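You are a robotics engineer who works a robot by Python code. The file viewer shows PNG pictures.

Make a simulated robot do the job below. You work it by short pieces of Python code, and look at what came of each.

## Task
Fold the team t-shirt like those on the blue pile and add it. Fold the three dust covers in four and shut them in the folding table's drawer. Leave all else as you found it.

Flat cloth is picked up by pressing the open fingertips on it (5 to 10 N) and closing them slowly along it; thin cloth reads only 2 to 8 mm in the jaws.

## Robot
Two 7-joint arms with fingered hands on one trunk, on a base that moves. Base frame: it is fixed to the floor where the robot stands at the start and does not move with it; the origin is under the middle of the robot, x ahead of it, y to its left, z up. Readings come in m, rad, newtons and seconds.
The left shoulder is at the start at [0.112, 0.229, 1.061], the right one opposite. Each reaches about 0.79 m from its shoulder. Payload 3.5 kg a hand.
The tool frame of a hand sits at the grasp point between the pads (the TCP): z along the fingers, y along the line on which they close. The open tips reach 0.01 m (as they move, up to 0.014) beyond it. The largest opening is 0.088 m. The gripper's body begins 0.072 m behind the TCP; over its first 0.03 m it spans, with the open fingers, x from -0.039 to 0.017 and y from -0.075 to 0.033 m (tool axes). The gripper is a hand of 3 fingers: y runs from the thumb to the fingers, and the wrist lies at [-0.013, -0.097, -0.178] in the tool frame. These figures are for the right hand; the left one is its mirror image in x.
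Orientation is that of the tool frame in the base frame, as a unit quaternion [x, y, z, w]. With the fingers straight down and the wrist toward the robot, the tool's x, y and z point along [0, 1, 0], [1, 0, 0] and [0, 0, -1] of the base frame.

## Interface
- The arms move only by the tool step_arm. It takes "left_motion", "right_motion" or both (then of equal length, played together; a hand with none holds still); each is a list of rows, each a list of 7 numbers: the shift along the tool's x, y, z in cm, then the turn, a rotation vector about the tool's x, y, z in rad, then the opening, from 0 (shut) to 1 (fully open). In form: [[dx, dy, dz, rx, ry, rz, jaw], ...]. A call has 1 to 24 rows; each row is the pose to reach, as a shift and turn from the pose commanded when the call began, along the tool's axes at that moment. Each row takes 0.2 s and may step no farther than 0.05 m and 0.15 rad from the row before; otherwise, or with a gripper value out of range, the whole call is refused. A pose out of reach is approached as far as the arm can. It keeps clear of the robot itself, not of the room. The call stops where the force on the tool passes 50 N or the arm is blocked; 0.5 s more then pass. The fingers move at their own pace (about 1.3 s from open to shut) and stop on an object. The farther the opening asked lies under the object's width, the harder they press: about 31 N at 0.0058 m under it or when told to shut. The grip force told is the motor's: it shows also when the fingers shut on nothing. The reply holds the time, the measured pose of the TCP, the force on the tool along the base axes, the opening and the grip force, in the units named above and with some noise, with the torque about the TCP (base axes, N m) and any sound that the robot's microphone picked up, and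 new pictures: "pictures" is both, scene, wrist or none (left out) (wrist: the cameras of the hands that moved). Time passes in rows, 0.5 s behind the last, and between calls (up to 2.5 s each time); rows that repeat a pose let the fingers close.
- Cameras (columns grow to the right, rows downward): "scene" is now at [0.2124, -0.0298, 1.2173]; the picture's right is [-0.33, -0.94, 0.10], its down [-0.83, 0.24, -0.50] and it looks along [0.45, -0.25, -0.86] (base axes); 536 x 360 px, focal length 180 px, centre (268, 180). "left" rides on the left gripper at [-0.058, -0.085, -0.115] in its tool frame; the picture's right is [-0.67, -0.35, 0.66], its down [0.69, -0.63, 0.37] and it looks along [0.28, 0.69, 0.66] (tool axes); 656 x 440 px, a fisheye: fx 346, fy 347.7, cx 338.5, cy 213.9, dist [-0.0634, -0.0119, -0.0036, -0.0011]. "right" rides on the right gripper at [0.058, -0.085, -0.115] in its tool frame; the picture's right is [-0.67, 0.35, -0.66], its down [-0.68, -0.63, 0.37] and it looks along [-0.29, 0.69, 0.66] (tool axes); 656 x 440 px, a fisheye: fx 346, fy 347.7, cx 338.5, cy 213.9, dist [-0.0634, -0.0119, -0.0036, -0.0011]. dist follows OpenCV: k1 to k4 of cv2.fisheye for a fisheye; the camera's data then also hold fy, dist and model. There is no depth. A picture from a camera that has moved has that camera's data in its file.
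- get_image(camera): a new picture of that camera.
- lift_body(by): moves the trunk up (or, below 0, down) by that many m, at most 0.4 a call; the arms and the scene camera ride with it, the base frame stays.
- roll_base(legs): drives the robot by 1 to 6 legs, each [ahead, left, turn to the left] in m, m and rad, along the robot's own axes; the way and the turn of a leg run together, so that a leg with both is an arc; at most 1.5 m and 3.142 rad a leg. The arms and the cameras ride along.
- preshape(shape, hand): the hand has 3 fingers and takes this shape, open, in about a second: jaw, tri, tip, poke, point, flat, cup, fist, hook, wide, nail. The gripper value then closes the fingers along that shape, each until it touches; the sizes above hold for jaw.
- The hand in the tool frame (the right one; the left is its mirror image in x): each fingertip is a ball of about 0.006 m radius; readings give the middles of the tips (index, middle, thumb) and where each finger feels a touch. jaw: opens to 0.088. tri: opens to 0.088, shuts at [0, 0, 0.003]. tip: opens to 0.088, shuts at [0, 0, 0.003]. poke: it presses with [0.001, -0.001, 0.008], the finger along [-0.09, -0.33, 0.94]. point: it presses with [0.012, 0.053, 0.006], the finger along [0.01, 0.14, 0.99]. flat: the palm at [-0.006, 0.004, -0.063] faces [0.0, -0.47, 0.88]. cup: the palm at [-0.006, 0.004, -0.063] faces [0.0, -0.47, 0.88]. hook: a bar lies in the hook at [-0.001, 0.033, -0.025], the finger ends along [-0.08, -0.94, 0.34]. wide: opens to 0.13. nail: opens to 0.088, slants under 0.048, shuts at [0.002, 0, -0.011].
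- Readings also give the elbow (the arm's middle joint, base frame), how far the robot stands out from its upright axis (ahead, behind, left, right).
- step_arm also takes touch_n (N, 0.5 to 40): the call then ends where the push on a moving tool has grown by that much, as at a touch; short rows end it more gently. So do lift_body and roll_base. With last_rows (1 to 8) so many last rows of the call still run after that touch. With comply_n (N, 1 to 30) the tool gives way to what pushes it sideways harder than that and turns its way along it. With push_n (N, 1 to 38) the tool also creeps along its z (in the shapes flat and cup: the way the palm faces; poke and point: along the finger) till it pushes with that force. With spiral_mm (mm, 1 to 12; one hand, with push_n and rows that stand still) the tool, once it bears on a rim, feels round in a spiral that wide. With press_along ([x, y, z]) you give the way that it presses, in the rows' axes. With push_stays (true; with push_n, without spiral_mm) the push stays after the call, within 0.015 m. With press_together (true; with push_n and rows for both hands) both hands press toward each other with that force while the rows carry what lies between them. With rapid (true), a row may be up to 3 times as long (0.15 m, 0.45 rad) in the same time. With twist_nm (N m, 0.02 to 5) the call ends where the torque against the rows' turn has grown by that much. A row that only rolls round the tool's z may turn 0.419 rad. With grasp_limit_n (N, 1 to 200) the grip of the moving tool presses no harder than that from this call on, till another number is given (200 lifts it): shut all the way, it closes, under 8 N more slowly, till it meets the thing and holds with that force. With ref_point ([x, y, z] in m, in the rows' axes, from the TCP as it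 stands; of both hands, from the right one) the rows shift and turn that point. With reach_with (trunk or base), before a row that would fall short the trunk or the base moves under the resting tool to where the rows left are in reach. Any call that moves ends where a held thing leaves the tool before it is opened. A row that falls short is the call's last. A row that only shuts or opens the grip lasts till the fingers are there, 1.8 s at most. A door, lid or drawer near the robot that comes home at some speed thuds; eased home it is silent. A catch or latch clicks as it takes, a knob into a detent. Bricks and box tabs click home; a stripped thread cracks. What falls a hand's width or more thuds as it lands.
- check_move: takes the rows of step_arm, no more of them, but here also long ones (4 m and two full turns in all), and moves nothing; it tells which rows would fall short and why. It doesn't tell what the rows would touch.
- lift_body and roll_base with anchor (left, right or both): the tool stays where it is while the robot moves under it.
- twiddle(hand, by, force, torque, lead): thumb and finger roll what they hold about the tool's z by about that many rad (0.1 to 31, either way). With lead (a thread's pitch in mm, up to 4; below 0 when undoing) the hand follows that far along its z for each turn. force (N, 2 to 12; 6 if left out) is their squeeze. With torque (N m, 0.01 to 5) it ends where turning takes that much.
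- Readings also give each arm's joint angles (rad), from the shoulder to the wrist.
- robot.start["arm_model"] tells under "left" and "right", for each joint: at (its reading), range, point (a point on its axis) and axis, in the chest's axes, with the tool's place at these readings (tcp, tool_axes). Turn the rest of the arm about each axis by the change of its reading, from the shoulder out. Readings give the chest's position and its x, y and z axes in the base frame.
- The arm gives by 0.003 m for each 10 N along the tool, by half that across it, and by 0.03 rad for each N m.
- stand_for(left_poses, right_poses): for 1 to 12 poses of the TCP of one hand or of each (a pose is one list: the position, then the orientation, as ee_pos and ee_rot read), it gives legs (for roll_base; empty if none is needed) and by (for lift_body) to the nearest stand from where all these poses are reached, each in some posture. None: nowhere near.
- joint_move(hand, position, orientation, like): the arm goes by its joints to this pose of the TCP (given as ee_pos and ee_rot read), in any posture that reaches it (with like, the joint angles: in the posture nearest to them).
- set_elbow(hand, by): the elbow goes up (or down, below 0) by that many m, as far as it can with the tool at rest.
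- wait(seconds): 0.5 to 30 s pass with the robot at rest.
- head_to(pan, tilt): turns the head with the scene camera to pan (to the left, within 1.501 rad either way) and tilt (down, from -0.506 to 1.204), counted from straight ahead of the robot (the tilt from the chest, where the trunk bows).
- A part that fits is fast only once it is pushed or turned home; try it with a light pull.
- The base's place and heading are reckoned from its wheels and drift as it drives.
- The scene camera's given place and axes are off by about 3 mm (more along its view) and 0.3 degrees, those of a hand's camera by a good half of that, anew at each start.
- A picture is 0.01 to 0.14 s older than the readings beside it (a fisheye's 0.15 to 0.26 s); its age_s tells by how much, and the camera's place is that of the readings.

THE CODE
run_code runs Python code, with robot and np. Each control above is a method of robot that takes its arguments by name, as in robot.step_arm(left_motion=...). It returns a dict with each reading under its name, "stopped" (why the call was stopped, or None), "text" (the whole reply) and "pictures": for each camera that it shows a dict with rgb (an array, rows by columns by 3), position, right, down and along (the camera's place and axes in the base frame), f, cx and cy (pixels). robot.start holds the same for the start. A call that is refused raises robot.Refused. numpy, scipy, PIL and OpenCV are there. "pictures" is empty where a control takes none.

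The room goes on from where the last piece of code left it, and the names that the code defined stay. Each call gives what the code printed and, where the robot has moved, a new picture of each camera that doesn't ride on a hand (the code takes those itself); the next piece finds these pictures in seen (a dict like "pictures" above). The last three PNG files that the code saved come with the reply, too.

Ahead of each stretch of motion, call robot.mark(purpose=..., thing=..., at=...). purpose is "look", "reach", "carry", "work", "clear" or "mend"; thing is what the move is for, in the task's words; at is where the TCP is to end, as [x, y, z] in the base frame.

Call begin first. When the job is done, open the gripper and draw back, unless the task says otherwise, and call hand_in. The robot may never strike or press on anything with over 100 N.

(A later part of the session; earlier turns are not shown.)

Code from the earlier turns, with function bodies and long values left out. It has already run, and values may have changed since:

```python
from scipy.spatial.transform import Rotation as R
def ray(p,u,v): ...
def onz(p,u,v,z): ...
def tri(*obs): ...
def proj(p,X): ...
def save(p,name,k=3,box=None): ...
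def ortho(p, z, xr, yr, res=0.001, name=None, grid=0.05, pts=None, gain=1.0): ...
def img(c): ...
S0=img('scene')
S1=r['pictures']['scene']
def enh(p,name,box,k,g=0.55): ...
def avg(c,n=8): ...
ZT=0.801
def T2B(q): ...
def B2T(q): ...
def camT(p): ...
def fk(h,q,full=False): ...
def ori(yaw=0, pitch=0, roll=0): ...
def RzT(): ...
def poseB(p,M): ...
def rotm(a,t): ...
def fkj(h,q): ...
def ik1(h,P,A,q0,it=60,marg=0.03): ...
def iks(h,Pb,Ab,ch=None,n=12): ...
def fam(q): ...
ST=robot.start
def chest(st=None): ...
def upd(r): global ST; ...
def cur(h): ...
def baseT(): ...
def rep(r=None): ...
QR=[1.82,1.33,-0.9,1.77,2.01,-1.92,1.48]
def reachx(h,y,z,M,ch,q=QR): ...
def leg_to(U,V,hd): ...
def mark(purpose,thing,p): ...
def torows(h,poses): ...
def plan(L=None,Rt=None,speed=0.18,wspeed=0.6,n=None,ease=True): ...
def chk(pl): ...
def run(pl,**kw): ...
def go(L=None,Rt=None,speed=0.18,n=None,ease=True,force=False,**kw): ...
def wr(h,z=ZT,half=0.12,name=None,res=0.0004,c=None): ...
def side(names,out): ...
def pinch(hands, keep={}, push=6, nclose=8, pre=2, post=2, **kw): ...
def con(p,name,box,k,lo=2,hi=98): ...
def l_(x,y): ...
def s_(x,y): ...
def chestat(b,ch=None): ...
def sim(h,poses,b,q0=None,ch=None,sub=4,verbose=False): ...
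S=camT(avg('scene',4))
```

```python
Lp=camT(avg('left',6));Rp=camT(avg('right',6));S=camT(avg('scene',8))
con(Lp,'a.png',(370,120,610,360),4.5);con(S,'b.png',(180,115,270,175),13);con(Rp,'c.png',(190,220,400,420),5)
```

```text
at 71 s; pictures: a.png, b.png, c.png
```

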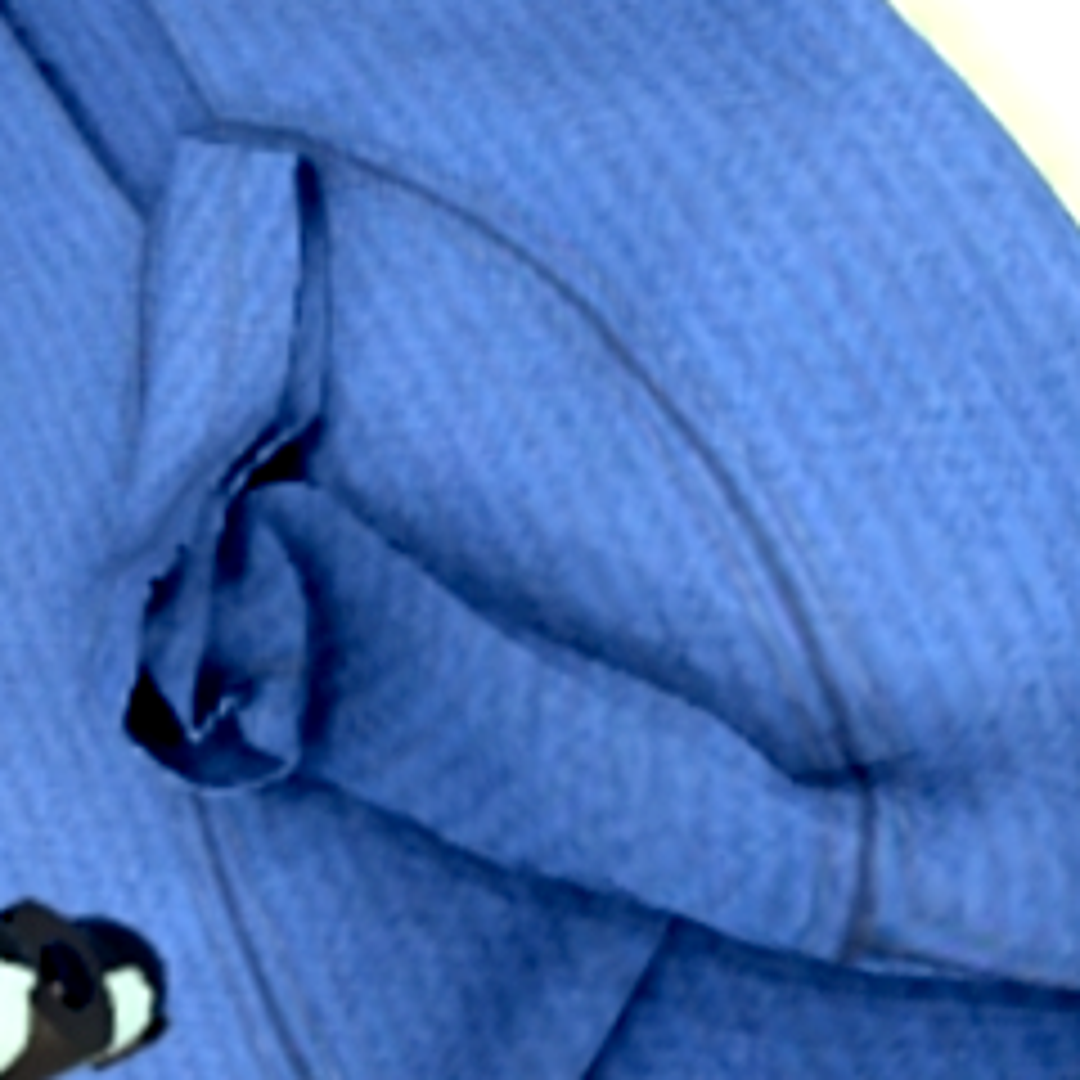

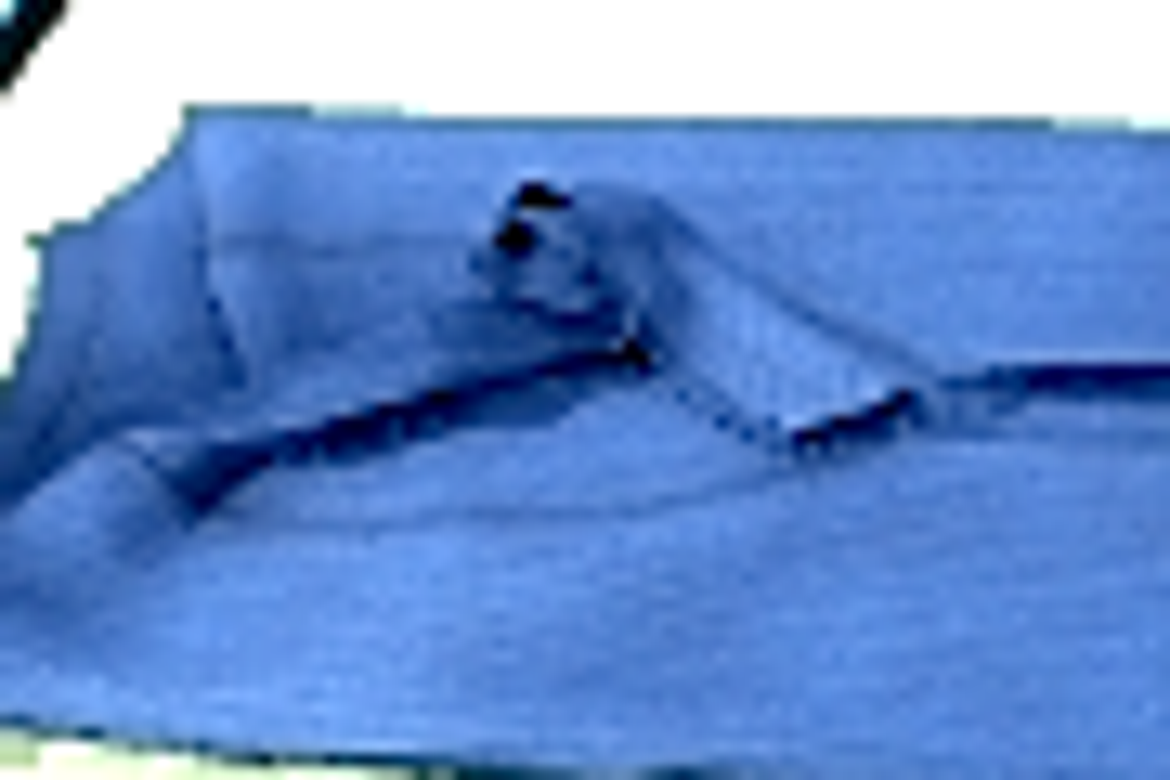

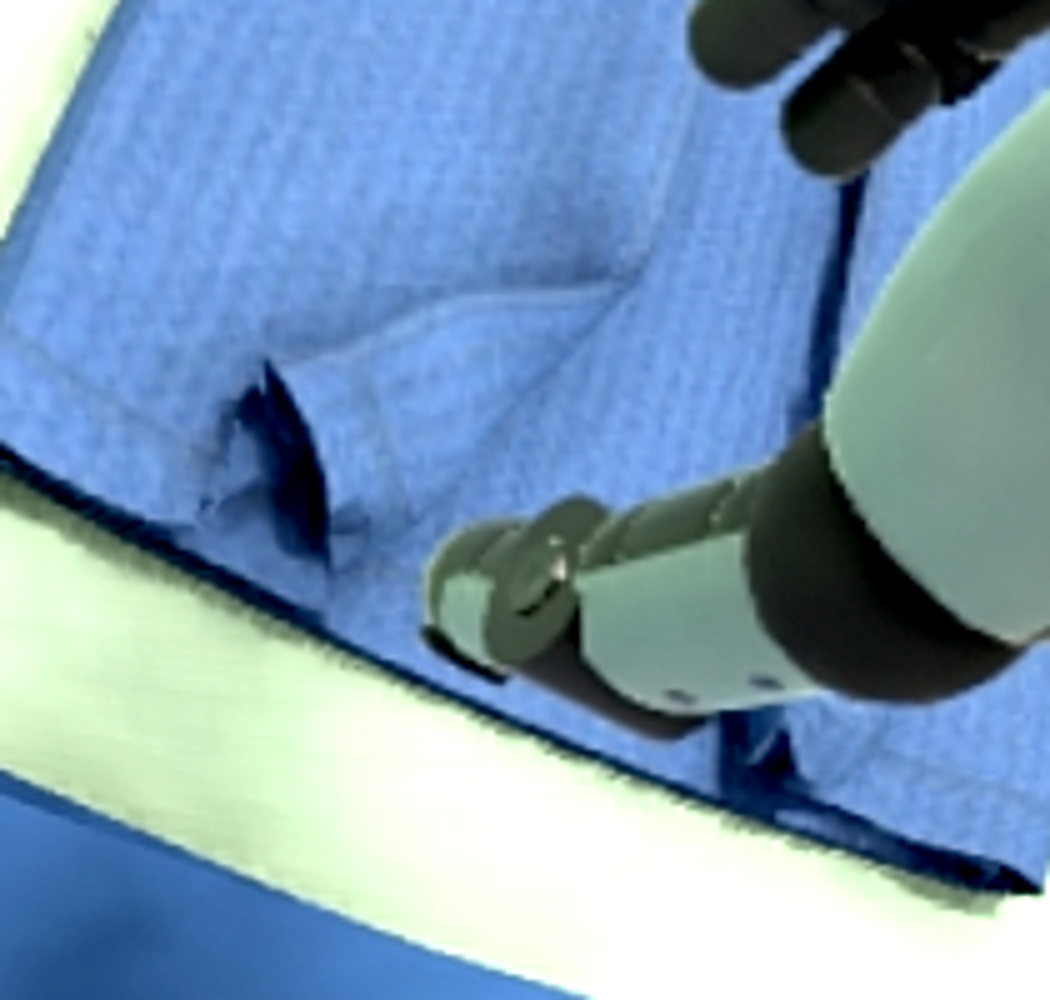

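```python
def l_(x,y):return (Lp,370+x/4.5,120+y/4.5)
def s_(x,y):return (S,180+x/13,115+y/13)
print('cuff corner',tri(l_(298,155),s_(795,432)))
print('roll top',tri(l_(130,715),s_(520,185)))
print('roll dark',tri(l_(280,465),s_(630,355)))
print('seam at pleat',tri(l_(860,768),s_(190,515)))
print('seam top',tri(l_(855,960),s_(135,432)))
print('armpit',tri(l_(210,120),s_(960,435)))
def r_(x,y):return (Rp,190+x/5,220+y/5)
def s2(x,y):return (S,140+x/5.5,105+y/5.5)
print('dogear start',tri(r_(640,275),s2(1183,270)))
print('dogear tip',tri(r_(267,362),s2(1280,335)))
print('hem near corner',tri((Rp,(915-721)/1.1,335/1.1),s2(1367,432)))
print('hem far corner',tri(r_(1040,890),s2(1256,132)))
ortho(Lp,0.82,(0.22,0.52),(0.42,0.76),res=0.0004,name='a.png',grid=0.02,gain=1.5)
ortho(Rp,0.81,(0.22,0.52),(0.0,0.2),res=0.0004,name='b.png',grid=0.02,gain=1.5)
print('legs',onz(S1,637/3,650/3,0),onz(S1,607/3,642/3,0),B2T(onz(S1,637/3,652/3,0)),B2T(onz(S1,607/3,644/3,0)),B2T(onz(S0,997/3,655/3,0)))
```

```text
cuff corner (array([0.3401, 0.4795, 0.8263]), [0.0011, 0.0011])
roll top (array([0.4045, 0.5637, 0.8508]), [0.0004, 0.0004])
roll dark (array([0.3713, 0.5298, 0.8249]), [0.0019, 0.0019])
seam at pleat (array([0.3108, 0.6315, 0.816 ]), [0.0014, 0.0014])
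seam top (array([0.3258, 0.6533, 0.825 ]), [0.0037, 0.0037])
armpit (array([0.3573, 0.4419, 0.8116]), [0.0018, 0.0018])
dogear start (array([0.344 , 0.1208, 0.8281]), [0.0017, 0.0017])
dogear tip (array([0.2944, 0.0762, 0.8243]), [0.0045, 0.0045])
hem near corner (array([0.2498, 0.0406, 0.81  ]), [0.0003, 0.0003])
hem far corner (array([0.4877, 0.0485, 0.8185]), [0.0015, 0.0015])
legs [ 0.6783  0.656  -0.    ] [0.6829 0.7428 0.    ] [0.0245 0.7341 0.    ] [0.0132 0.8201 0.    ] [ 0.0151 -0.6676  0.    ]
at 71 s; pictures: a.png, b.png
```

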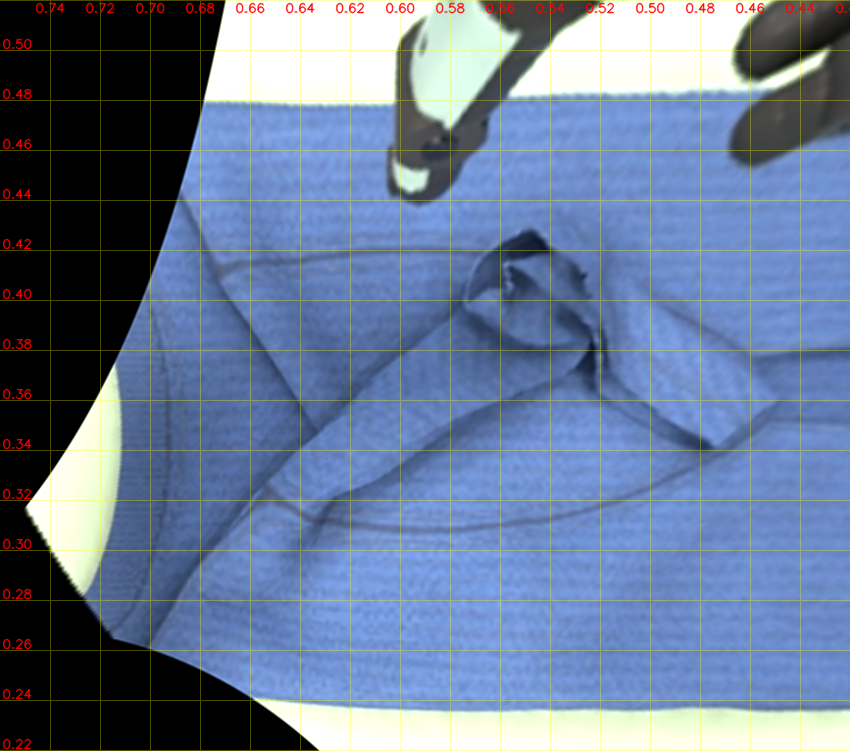

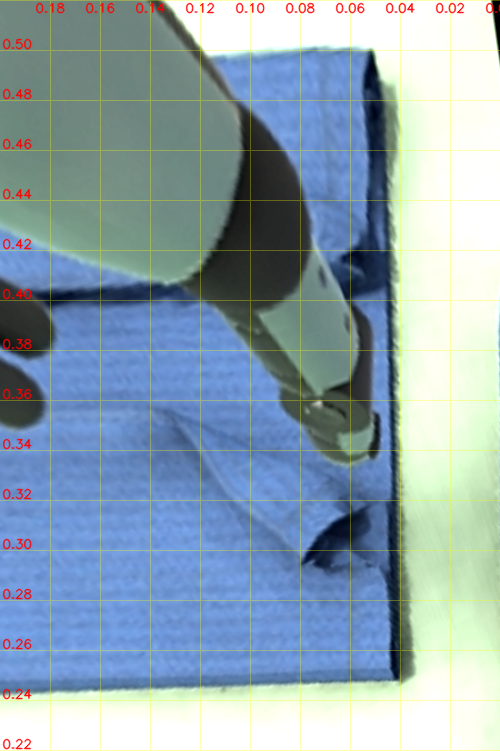

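```python
mark('work','team t-shirt',[0.46,0.545,0.832])
Lw1=[([0.33,0.55,0.89],ori(-85,0,15),0.8),([0.33,0.538,0.831],ori(-85,0,18))]
Rw1=[([0.28,0.09,0.875],ori(65),0.3),([0.283,0.098,0.824],)]
Lw2=[([0.40,0.542,0.830],ori(-80,0,26)),([0.462,0.546,0.829],ori(-66,0,33)),([0.465,0.546,0.845],ori(-62,0,33)),([0.43,0.53,0.92],ori(-45,0,15))]
Rw2=[([0.33,0.078,0.8235],),([0.368,0.058,0.8225],),([0.375,0.055,0.84],),([0.34,0.04,0.92],ori(50))]
t=chk(plan(Lw1+Lw2,Rw1+Rw2));print(t)
if 'short' not in t:
    r=go(Lw1,Rw1,speed=0.15);r=go(Lw2,Rw2,speed=0.1);rep()
    S=camT(avg('scene',4));con(S,'b.png',(140,105,420,225),5.5);ortho(S,ZT+0.008,(0.1,0.6),(-0.05,0.85),res=0.0008,name='a.png')
    con(img('left'),'t1.jpg',(0,0,656,440),1.1);con(img('right'),'t2.jpg',(0,0,656,440),1.1);side(['t1.jpg','t2.jpg'],'c.png')
```

```text
every row is in reach
t 77.4 stopped: None | base [-0.317  0.31  -0.558]
  left [0.4304 0.5316 0.9189] yaw -45 z [ 0.18  0.18 -0.97] F [0.4, -0.7, 0.0] open 0.071 grip 0.0 q [ 1.54  0.87 -0.74  1.09  1.65 -1.4   0.  ] el [0.07 0.68 1.02]
  right [0.3401 0.0438 0.9222] yaw 50 z [-0.   -0.01 -1.  ] F [-0.5, -0.7, 0.4] open 0.0256 grip 0.1 q [ 1.54  1.2  -0.97  1.31  2.21 -1.36 -0.07] el [ 0.02 -0.14  1.06]
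  >> left joints allow a turn about the tool's z of: [0.524, -2.094]
  >> right joints allow a turn about the tool's z of: [2.793, -0.873]
at 77 s; pictures: scene, b.png, a.png, c.png
```

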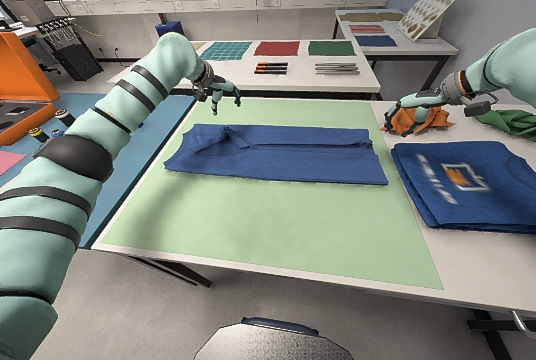

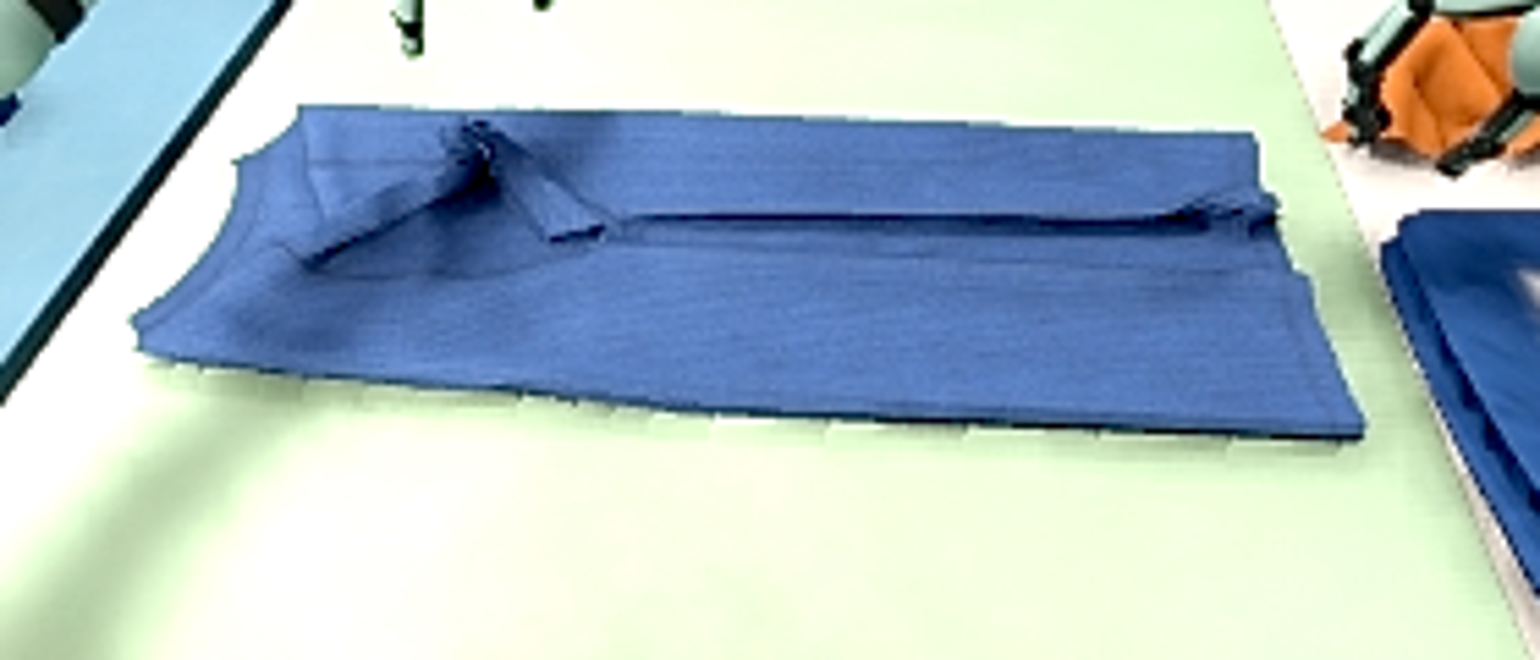

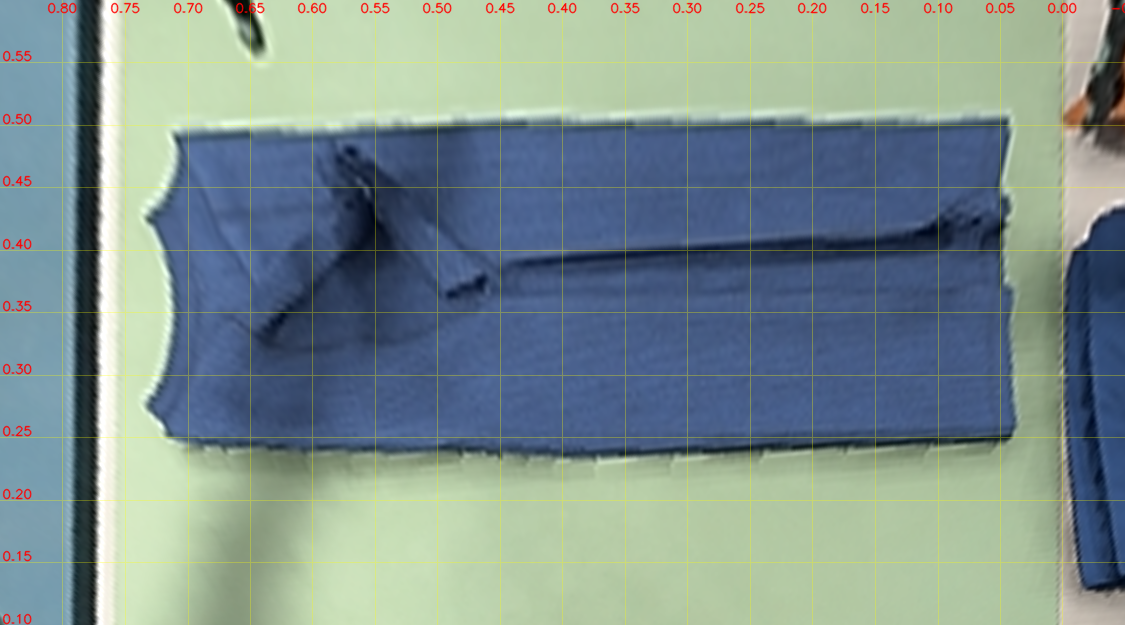

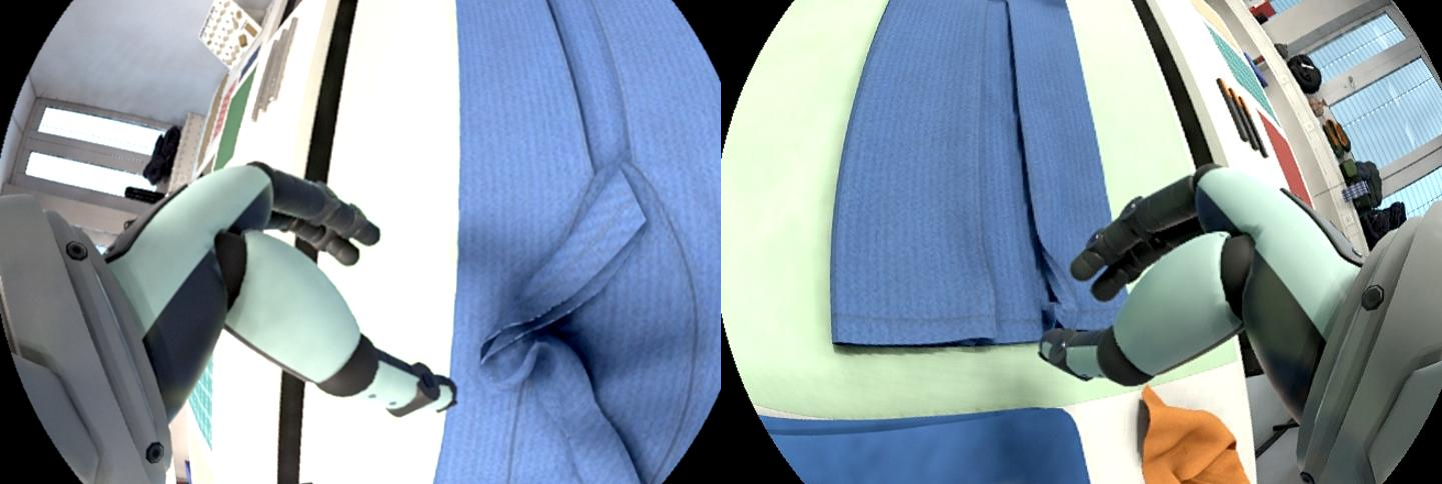

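```python
Lp=camT(avg('left',6))
ortho(Lp,0.82,(0.28,0.52),(0.42,0.70),res=0.0003,name='a.png',grid=0.02,gain=1.6)
con(Lp,'b.png',(410,130,650,440),3.5);con(S,'c.png',(180,115,270,175),13)
```

```text
at 77 s; pictures: a.png, b.png, c.png
```

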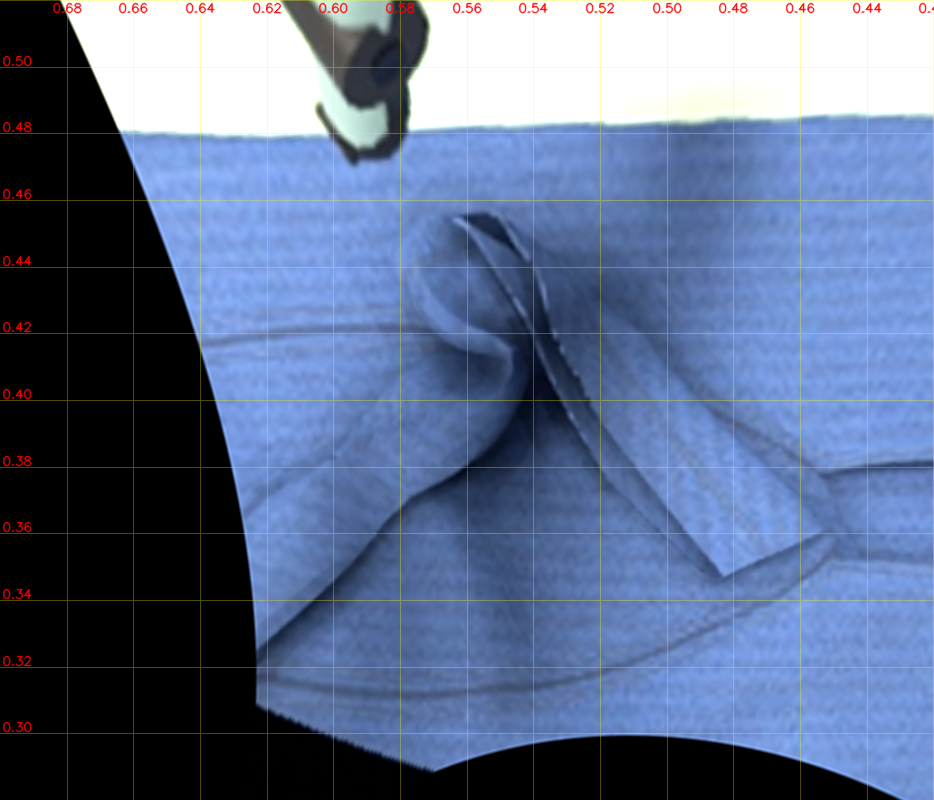

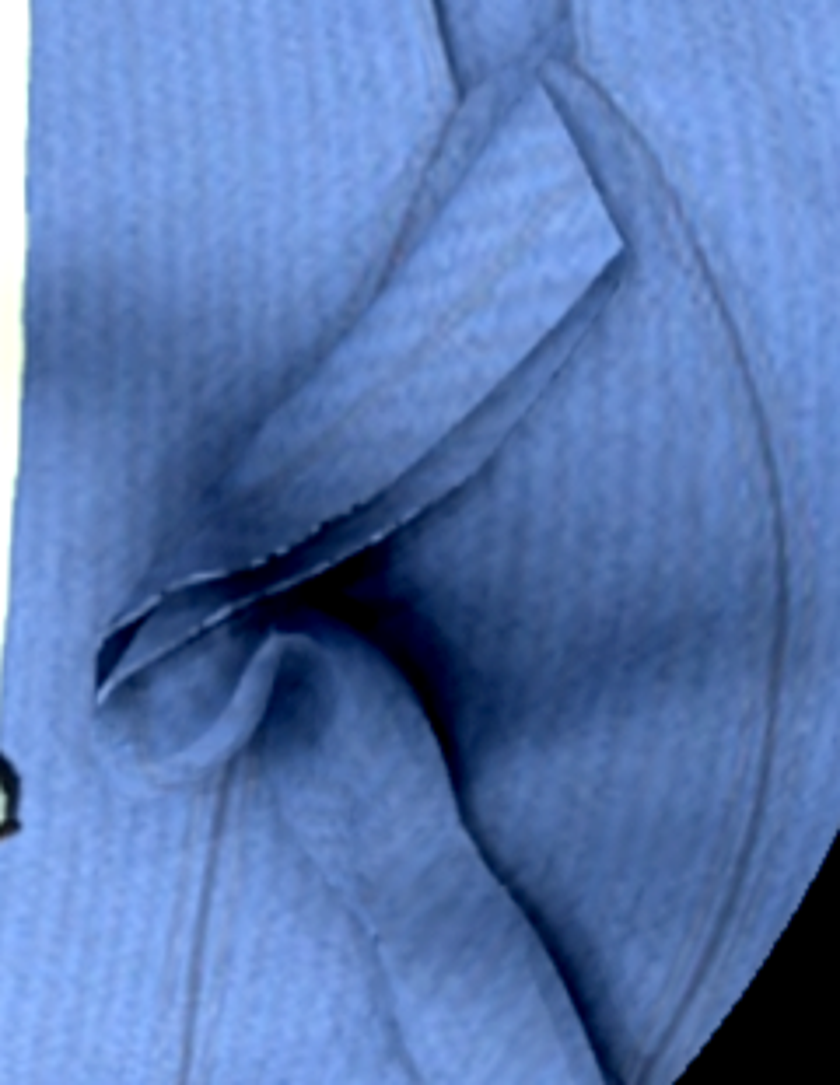

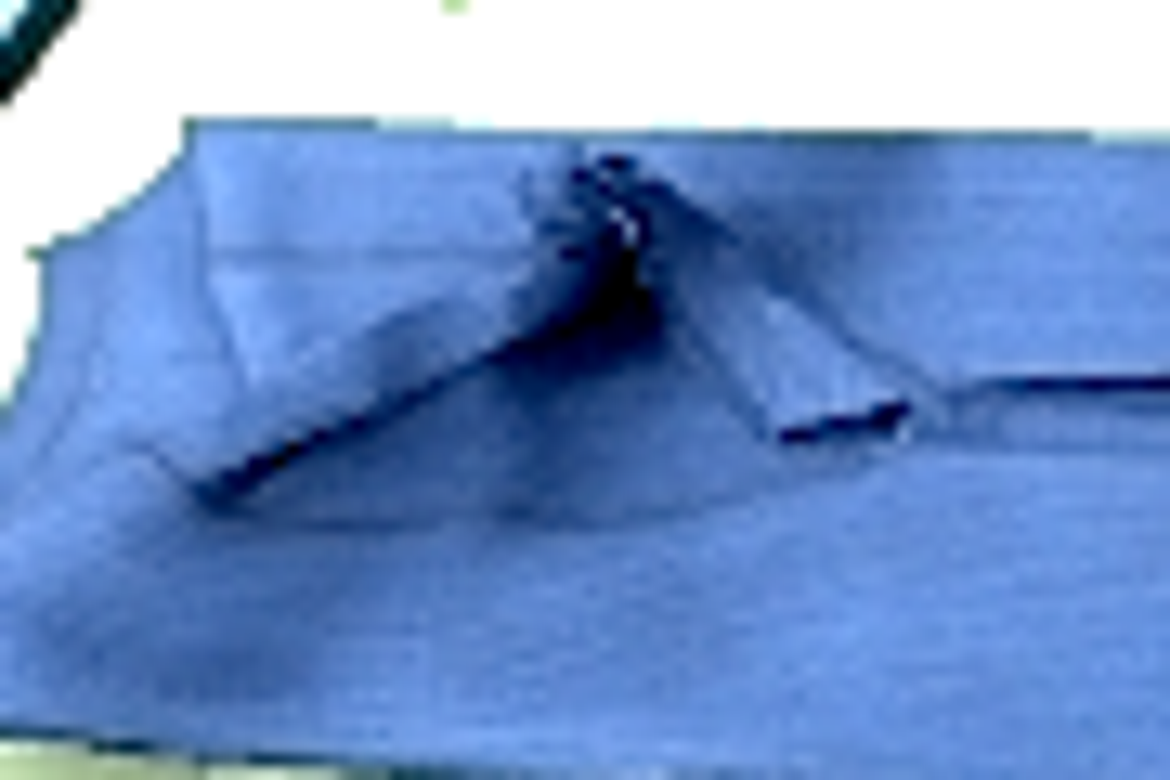

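```python
mark('work','team t-shirt',[0.45,0.57,0.826])
Lw1=[([0.355,0.535,0.875],ori(-85,0,15),0.15),([0.358,0.535,0.824],ori(-88,0,17),0.12)]
Lw2=[([0.385,0.533,0.824],ori(-88,0,22),0.55),([0.418,0.53,0.824],ori(-86,0,27),1.0),([0.452,0.572,0.8235],ori(-76,0,33)),([0.456,0.578,0.845],ori(-70,0,33)),([0.43,0.53,0.93],ori(-40,0,12),0.7)]
t=chk(plan(Lw1+Lw2));print(t)
if 'short' not in t:
    r=go(Lw1,speed=0.13);r=go(Lw2[:3],speed=0.06,ease=False);r=go(Lw2[3:],speed=0.15);rep()
    S=camT(avg('scene',4));con(S,'b.png',(140,105,420,225),5.5);ortho(S,ZT+0.008,(0.1,0.6),(-0.05,0.85),res=0.0008,name='a.png')
    con(img('left'),'c.png',(300,0,656,440),2)
```

```text
every row is in reach
t 84.6 stopped: None | base [-0.317  0.31  -0.558]
  left [0.4293 0.5308 0.9318] yaw -40 z [ 0.14  0.16 -0.98] F [0.2, 1.1, -0.3] open 0.0609 grip 0.2 q [ 1.57  0.84 -0.7   1.06  1.64 -1.47  0.11] el [0.08 0.67 1.02]
  right [0.3396 0.0446 0.9212] yaw 50 z [-0.   -0.01 -1.  ] F [0.0, 0.0, -0.4] open 0.0256 grip 0.1 q [ 1.54  1.2  -0.97  1.32  2.21 -1.36 -0.07] el [ 0.01 -0.14  1.05]
  >> left joints allow a turn about the tool's z of: [0.524, -2.094]
at 85 s; pictures: scene, b.png, a.png, c.png
```

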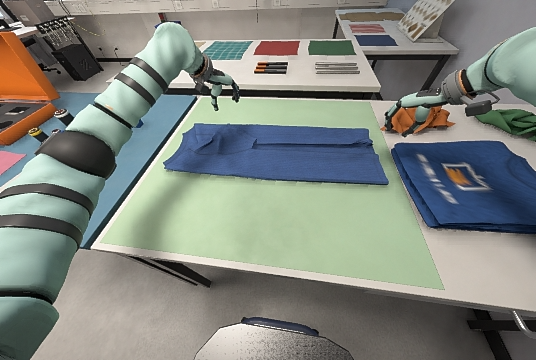

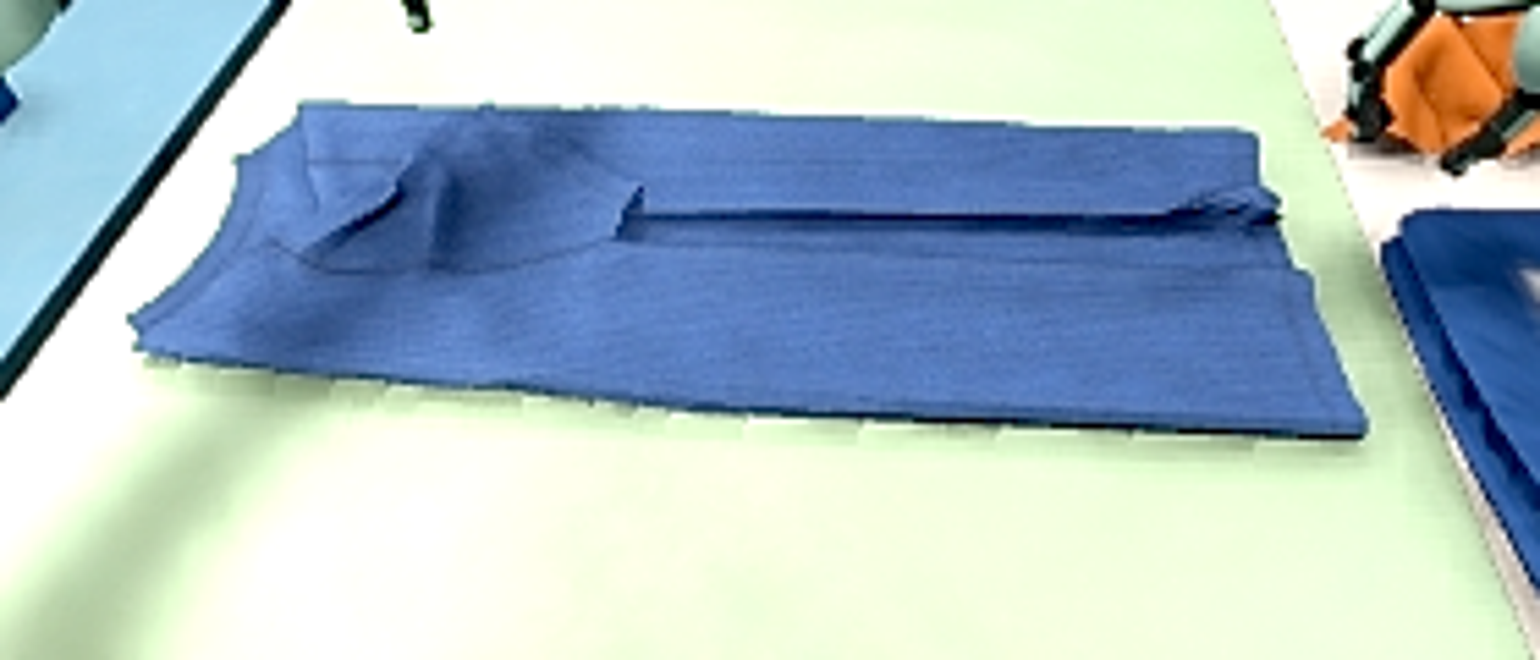

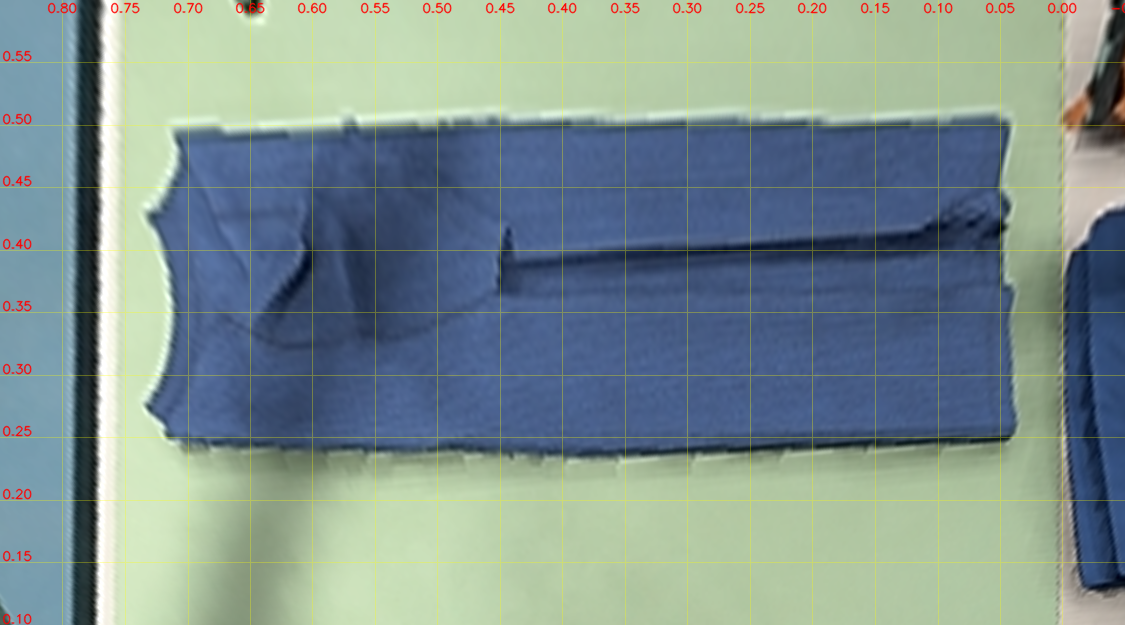

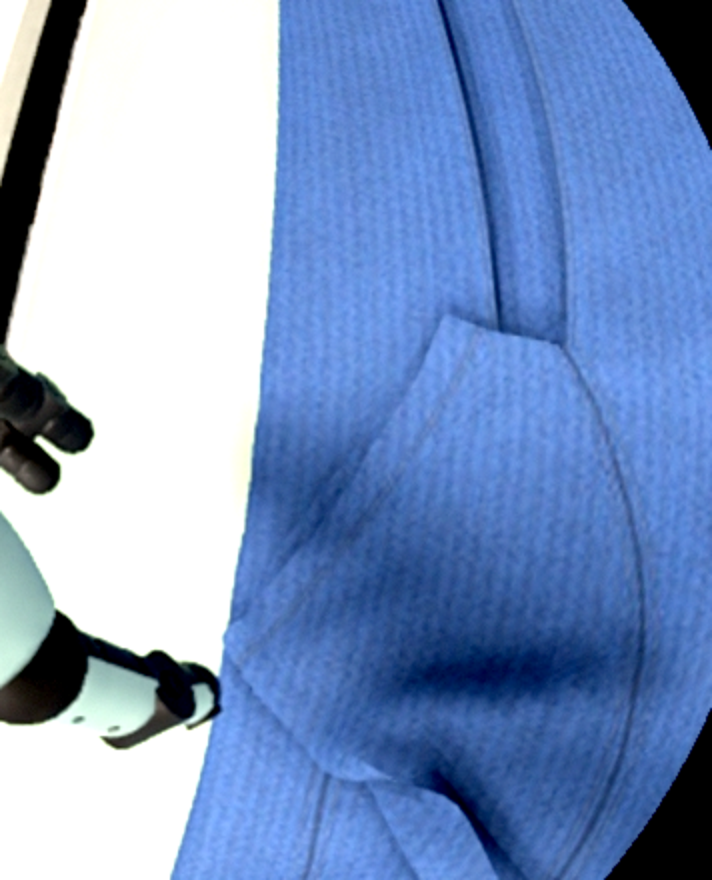

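```python
def segd(a,b,c,d):
    t=np.linspace(0,1,9)[:,None];P=a+(b-a)*t;Q=c+(d-c)*t
    return np.linalg.norm(P[:,None]-Q[None],axis=-1).min()
def armsegs(h,q,c):
    P,A,pts,_=fkj(h,q);W=lambda x:c['A']@x+c['p']
    cam=P+A@np.array([-0.058 if h=='left' else 0.058,-0.085,-0.115]);palm=P+A@np.array([0,-0.02,-0.085])
    return [(W(pts[1]),W(pts[3]),0.06),(W(pts[3]),W(pts[5]),0.055),(W(pts[5]),W(palm),0.045),(W(palm),W(P),0.03),(W(cam),W(cam),0.025)]
def sim2(Lw,Rw,b,qs=None,ch=None,sub=3):
    c=chestat(b,ch);qs=dict(qs or {h:np.array(QR) for h in('left','right')});worst=0;cl=9;el=9
    for i in range(len(Lw)):
        for t in ([1] if i==0 else np.linspace(0,1,sub+1)[1:]):
            for h,w in(('left',Lw),('right',Rw)):
                a=w[max(i-1,0)];bb=w[i];p=np.array(a[0])*(1-t)+np.array(bb[0])*t;M=a[1]@R.from_rotvec(t*R.from_matrix(a[1].T@bb[1]).as_rotvec()).as_matrix()
                qs[h],e,pts=ik1(h,c['A'].T@(p-c['p']),c['A'].T@M,qs[h],it=50);worst=max(worst,e);el=min(el,(c['A']@pts[3]+c['p'])[2])
            sl=armsegs('left',qs['left'],c);sr=armsegs('right',qs['right'],c)
            cl=min(cl,min(segd(a[0],a[1],b_[0],b_[1])-a[2]-b_[2] for a in sl for b_ in sr))
    return round(float(worst),3),round(float(cl),3),round(float(el),2),qs
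res=[]
for hd in(0,-15,-30):
 for bU in(-0.18,-0.22,-0.26):
  for bV in(0.04,0.1,0.16):
   for yl,yr in((-10,20),(-10,45),(-30,45)):
    Lw=[([0.485,0.058,0.811],ori(yl)),([0.485,0.17,0.99],ori(yl)),([0.485,0.28,0.84],ori(yl))]
    Rw=[([0.26,0.058,0.811],ori(yr)),([0.26,0.17,0.99],ori(yr)),([0.26,0.28,0.84],ori(yr))]
    w,cl,el,qs=sim2(Lw,Rw,(bU,bV,hd),sub=2)
    if w<0.002: print(hd,bU,bV,yl,yr,'clear',cl,'elbow',el)
```

```text
0 -0.18 0.04 -10 20 clear 0.043 elbow 0.98
0 -0.18 0.04 -10 45 clear 0.046 elbow 0.96
0 -0.18 0.04 -30 45 clear 0.059 elbow 0.96
0 -0.18 0.1 -10 20 clear 0.054 elbow 0.99
0 -0.18 0.1 -10 45 clear 0.056 elbow 0.96
0 -0.18 0.1 -30 45 clear 0.069 elbow 0.96
0 -0.18 0.16 -10 20 clear 0.06 elbow 0.99
0 -0.18 0.16 -10 45 clear 0.062 elbow 0.97
0 -0.18 0.16 -30 45 clear 0.07 elbow 0.97
0 -0.22 0.04 -10 20 clear 0.031 elbow 0.98
0 -0.22 0.04 -10 45 clear 0.034 elbow 0.95
0 -0.22 0.04 -30 45 clear 0.044 elbow 0.95
0 -0.22 0.1 -10 20 clear 0.041 elbow 0.98
0 -0.22 0.1 -10 45 clear 0.045 elbow 0.96
0 -0.22 0.1 -30 45 clear 0.059 elbow 0.96
0 -0.22 0.16 -10 20 clear 0.045 elbow 0.98
0 -0.22 0.16 -10 45 clear 0.048 elbow 0.96
0 -0.22 0.16 -30 45 clear 0.069 elbow 0.96
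0 -0.26 0.04 -10 20 clear 0.01 elbow 0.98
0 -0.26 0.04 -10 45 clear 0.019 elbow 0.95
0 -0.26 0.04 -30 45 clear 0.027 elbow 0.95
-15 -0.18 0.04 -10 20 clear 0.034 elbow 0.98
-15 -0.18 0.04 -10 45 clear 0.06 elbow 0.95
-15 -0.18 0.04 -30 45 clear 0.065 elbow 0.95
-15 -0.18 0.1 -10 20 clear 0.058 elbow 0.98
-15 -0.18 0.1 -10 45 clear 0.067 elbow 0.94
-15 -0.18 0.1 -30 45 clear 0.07 elbow 0.94
-15 -0.18 0.16 -10 20 clear 0.072 elbow 0.97
-15 -0.18 0.16 -10 45 clear 0.072 elbow 0.94
-15 -0.18 0.16 -30 45 clear 0.07 elbow 0.94
-15 -0.22 0.04 -10 20 clear 0.047 elbow 0.98
-15 -0.22 0.04 -10 45 clear 0.051 elbow 0.95
-15 -0.22 0.04 -30 45 clear 0.063 elbow 0.95
-15 -0.22 0.1 -10 20 clear 0.058 elbow 0.97
-15 -0.22 0.1 -10 45 clear 0.059 elbow 0.94
-15 -0.22 0.1 -30 45 clear 0.07 elbow 0.94
-15 -0.22 0.16 -10 20 clear 0.062 elbow 0.97
-15 -0.22 0.16 -10 45 clear 0.063 elbow 0.94
-15 -0.22 0.16 -30 45 clear 0.07 elbow 0.94
-15 -0.26 0.1 -10 20 clear 0.043 elbow 0.97
-15 -0.26 0.1 -10 45 clear 0.046 elbow 0.94
-15 -0.26 0.1 -30 45 clear 0.061 elbow 0.94
-15 -0.26 0.16 -10 20 clear 0.049 elbow 0.96
-15 -0.26 0.16 -10 45 clear 0.052 elbow 0.94
-15 -0.26 0.16 -30 45 clear 0.07 elbow 0.94
-30 -0.18 0.1 -10 45 clear 0.04 elbow 0.94
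-30 -0.18 0.1 -30 45 clear 0.044 elbow 0.94
-30 -0.18 0.16 -10 20 clear 0.041 elbow 0.96
-30 -0.18 0.16 -10 45 clear 0.069 elbow 0.94
-30 -0.18 0.16 -30 45 clear 0.07 elbow 0.94
-30 -0.22 0.16 -10 20 clear 0.064 elbow 0.96
-30 -0.22 0.16 -10 45 clear 0.07 elbow 0.94
-30 -0.22 0.16 -30 45 clear 0.07 elbow 0.94
-30 -0.26 0.16 -10 20 clear 0.06 elbow 0.96
-30 -0.26 0.16 -10 45 clear 0.062 elbow 0.95
-30 -0.26 0.16 -30 45 clear 0.07 elbow 0.95
at 85 s; pictures: none, as the robot has not moved
```

```python
mark('reach','team t-shirt',[0.48,0.063,0.835])
r=upd(robot.roll_base(legs=[leg_to(-0.225,0.10,0)]));rep()
r=go([([0.49,0.15,0.91],ori(-20),0.5),([0.48,0.064,0.84],ori(-10),0.42)],[([0.29,-0.02,0.91],ori(30),0.42),([0.263,0.066,0.84],ori(20),0.42)],speed=0.18);rep()
wr('left',z=0.808,name='t1.jpg',half=0.09,res=0.0003);wr('right',z=0.808,name='t2.jpg',half=0.09,res=0.0003);side(['t1.jpg','t2.jpg'],'a.png')
S=camT(img('scene'));ortho(S,ZT,(-0.05,0.75),(-0.5,0.8),res=0.001,name='b.png')
```

```text
t 86.7 stopped: None | base [-0.231  0.108 -0.214]
  left [0.5192 0.3282 0.9313] yaw -40 z [ 0.14  0.16 -0.98] F [0.2, -0.1, -0.3] open 0.062 grip 0.0 q [ 1.57  0.84 -0.7   1.06  1.64 -1.47  0.11] el [0.17 0.47 1.02]
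  right [ 0.4297 -0.1584  0.9192] yaw 50 z [-0.   -0.01 -1.  ] F [-0.3, 0.6, -0.4] open 0.0256 grip 0.2 q [ 1.54  1.2  -0.97  1.32  2.21 -1.36 -0.07] el [ 0.11 -0.34  1.05]
t 89.6 stopped: None | base [-0.231  0.108 -0.214]
  left [0.4788 0.0662 0.8408] yaw -10 z [ 0.  0. -1.] F [-0.6, -0.9, -0.6] open 0.0374 grip 0.1 q [ 1.67  0.31 -0.97  0.96  1.2  -1.46  1.22] el [0.19 0.31 1.  ]
  right [0.2638 0.0671 0.8386] yaw 20 z [ 0.  0. -1.] F [-0.3, -0.3, 0.0] open 0.0363 grip 0.0 q [ 1.67  0.92 -1.31  2.19  1.36 -1.59  1.85] el [ 0.16 -0.26  1.04]
  >> left joints allow a turn about the tool's z of: [0.873, -0.698]
  >> right joints allow a turn about the tool's z of: [0.873, -1.92]
at 90 s; pictures: scene, a.png, b.png
```

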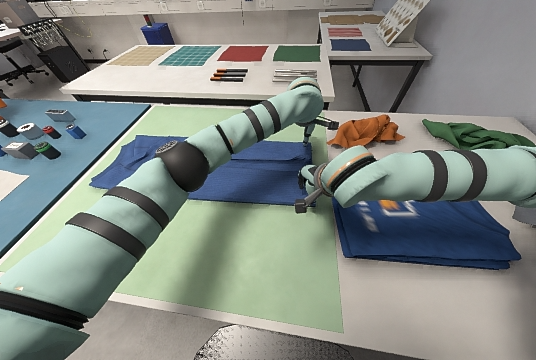

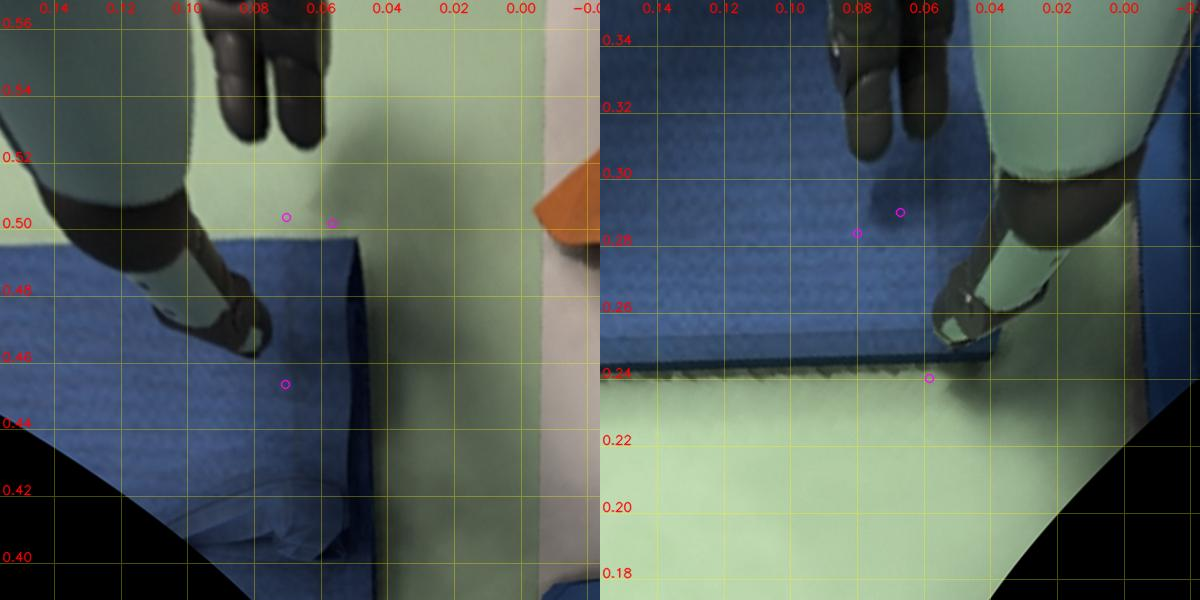

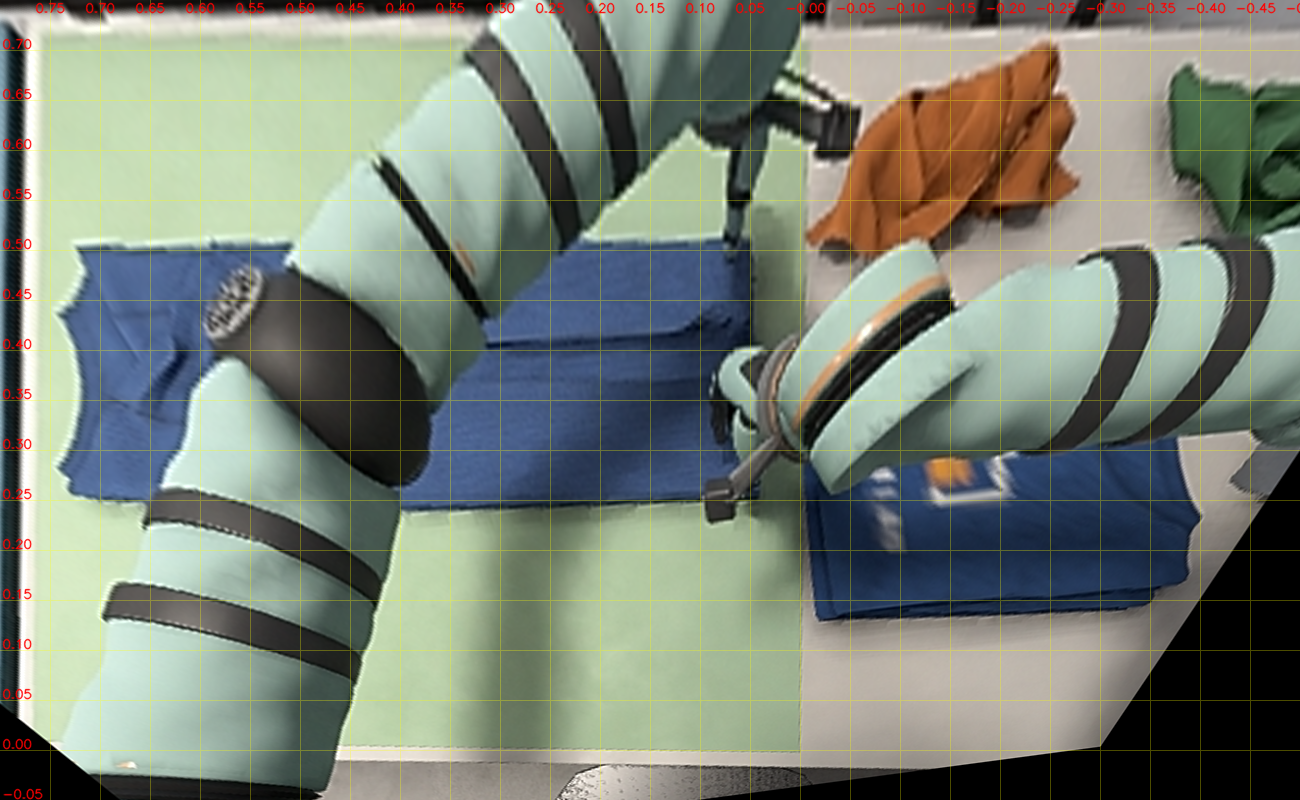

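```python
mark('work','team t-shirt',[0.46,0.065,0.812])
r=go([([0.481,0.065,0.8155],)],[([0.260,0.061,0.8155],)],n=3,ease=False)
r=pinch(['left','right'],{'left':-1.1,'right':0.8},pre=3,nclose=7);rep()
print(ST['left_fingertips'],ST['right_fingertips'])
con(img('left'),'t1.jpg',(220,100,560,440),2);con(img('right'),'t2.jpg',(96,100,436,440),2);side(['t1.jpg','t2.jpg'],'a.png')
if ST['left_opening']>0.002 and ST['right_opening']>0.002:
    mark('work','team t-shirt',[0.465,0.17,0.985])
    r=go([([0.463,0.075,0.87],),([0.467,0.115,0.945],),([0.467,0.18,0.985],)],[([0.272,0.075,0.87],),([0.269,0.115,0.945],),([0.269,0.18,0.985],)],speed=0.13);rep()
    save(img('scene'),'b.png',3)
    con(img('left'),'t1.jpg',(0,0,656,440),1.1);con(img('right'),'t2.jpg',(0,0,656,440),1.1);side(['t1.jpg','t2.jpg'],'c.png')
```

```text
t 93.6 stopped: None | base [-0.231  0.108 -0.214]
  left [0.4612 0.0668 0.8117] yaw -10 z [ 0.  0. -1.] F [1.6, 0.7, 7.0] open 0.0065 grip 31.4 q [ 1.59  0.33 -1.    1.06  1.15 -1.46  1.3 ] el [0.18 0.32 0.97]
  right [0.2739 0.0672 0.8123] yaw 20 z [ 0.  0. -1.] F [-1.2, 0.3, 7.2] open 0.0072 grip 31.7 q [ 1.6   0.9  -1.33  2.14  1.26 -1.54  1.81] el [ 0.16 -0.27  1.02]
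  >> left joints allow a turn about the tool's z of: [1.047, -0.873]
  >> right joints allow a turn about the tool's z of: [0.873, -1.571]
[[-0.0048, 0.0086, 0.002], [0.0066, 0.0075, 0.0018], [-0.0013, -0.004, 0.0]] [[0.0054, 0.0089, 0.0031], [-0.01, 0.0102, 0.0036], [0.0011, -0.0028, -0.0006]]
t 96.8 stopped: None | base [-0.231  0.108 -0.214]
  left [0.4711 0.1798 0.9802] yaw -10 z [-0.  0. -1.] F [0.9, 0.0, -0.5] open 0.002 grip 30.9 q [ 1.74  0.65 -0.8   1.24  1.53 -1.8   1.23] el [0.19 0.4  1.05]
  right [0.2712 0.1809 0.9826] yaw 20 z [ 0.  0. -1.] F [0.4, -0.2, 0.9] open 0.0022 grip 31.2 q [ 2.1   0.64 -1.24  1.83  1.8  -1.74  1.88] el [ 0.17 -0.15  1.14]
  >> left joints allow a turn about the tool's z of: [1.222, -1.222]
  >> right joints allow a turn about the tool's z of: [1.047, -1.745]
at 97 s; pictures: scene, a.png, b.png, c.png
```

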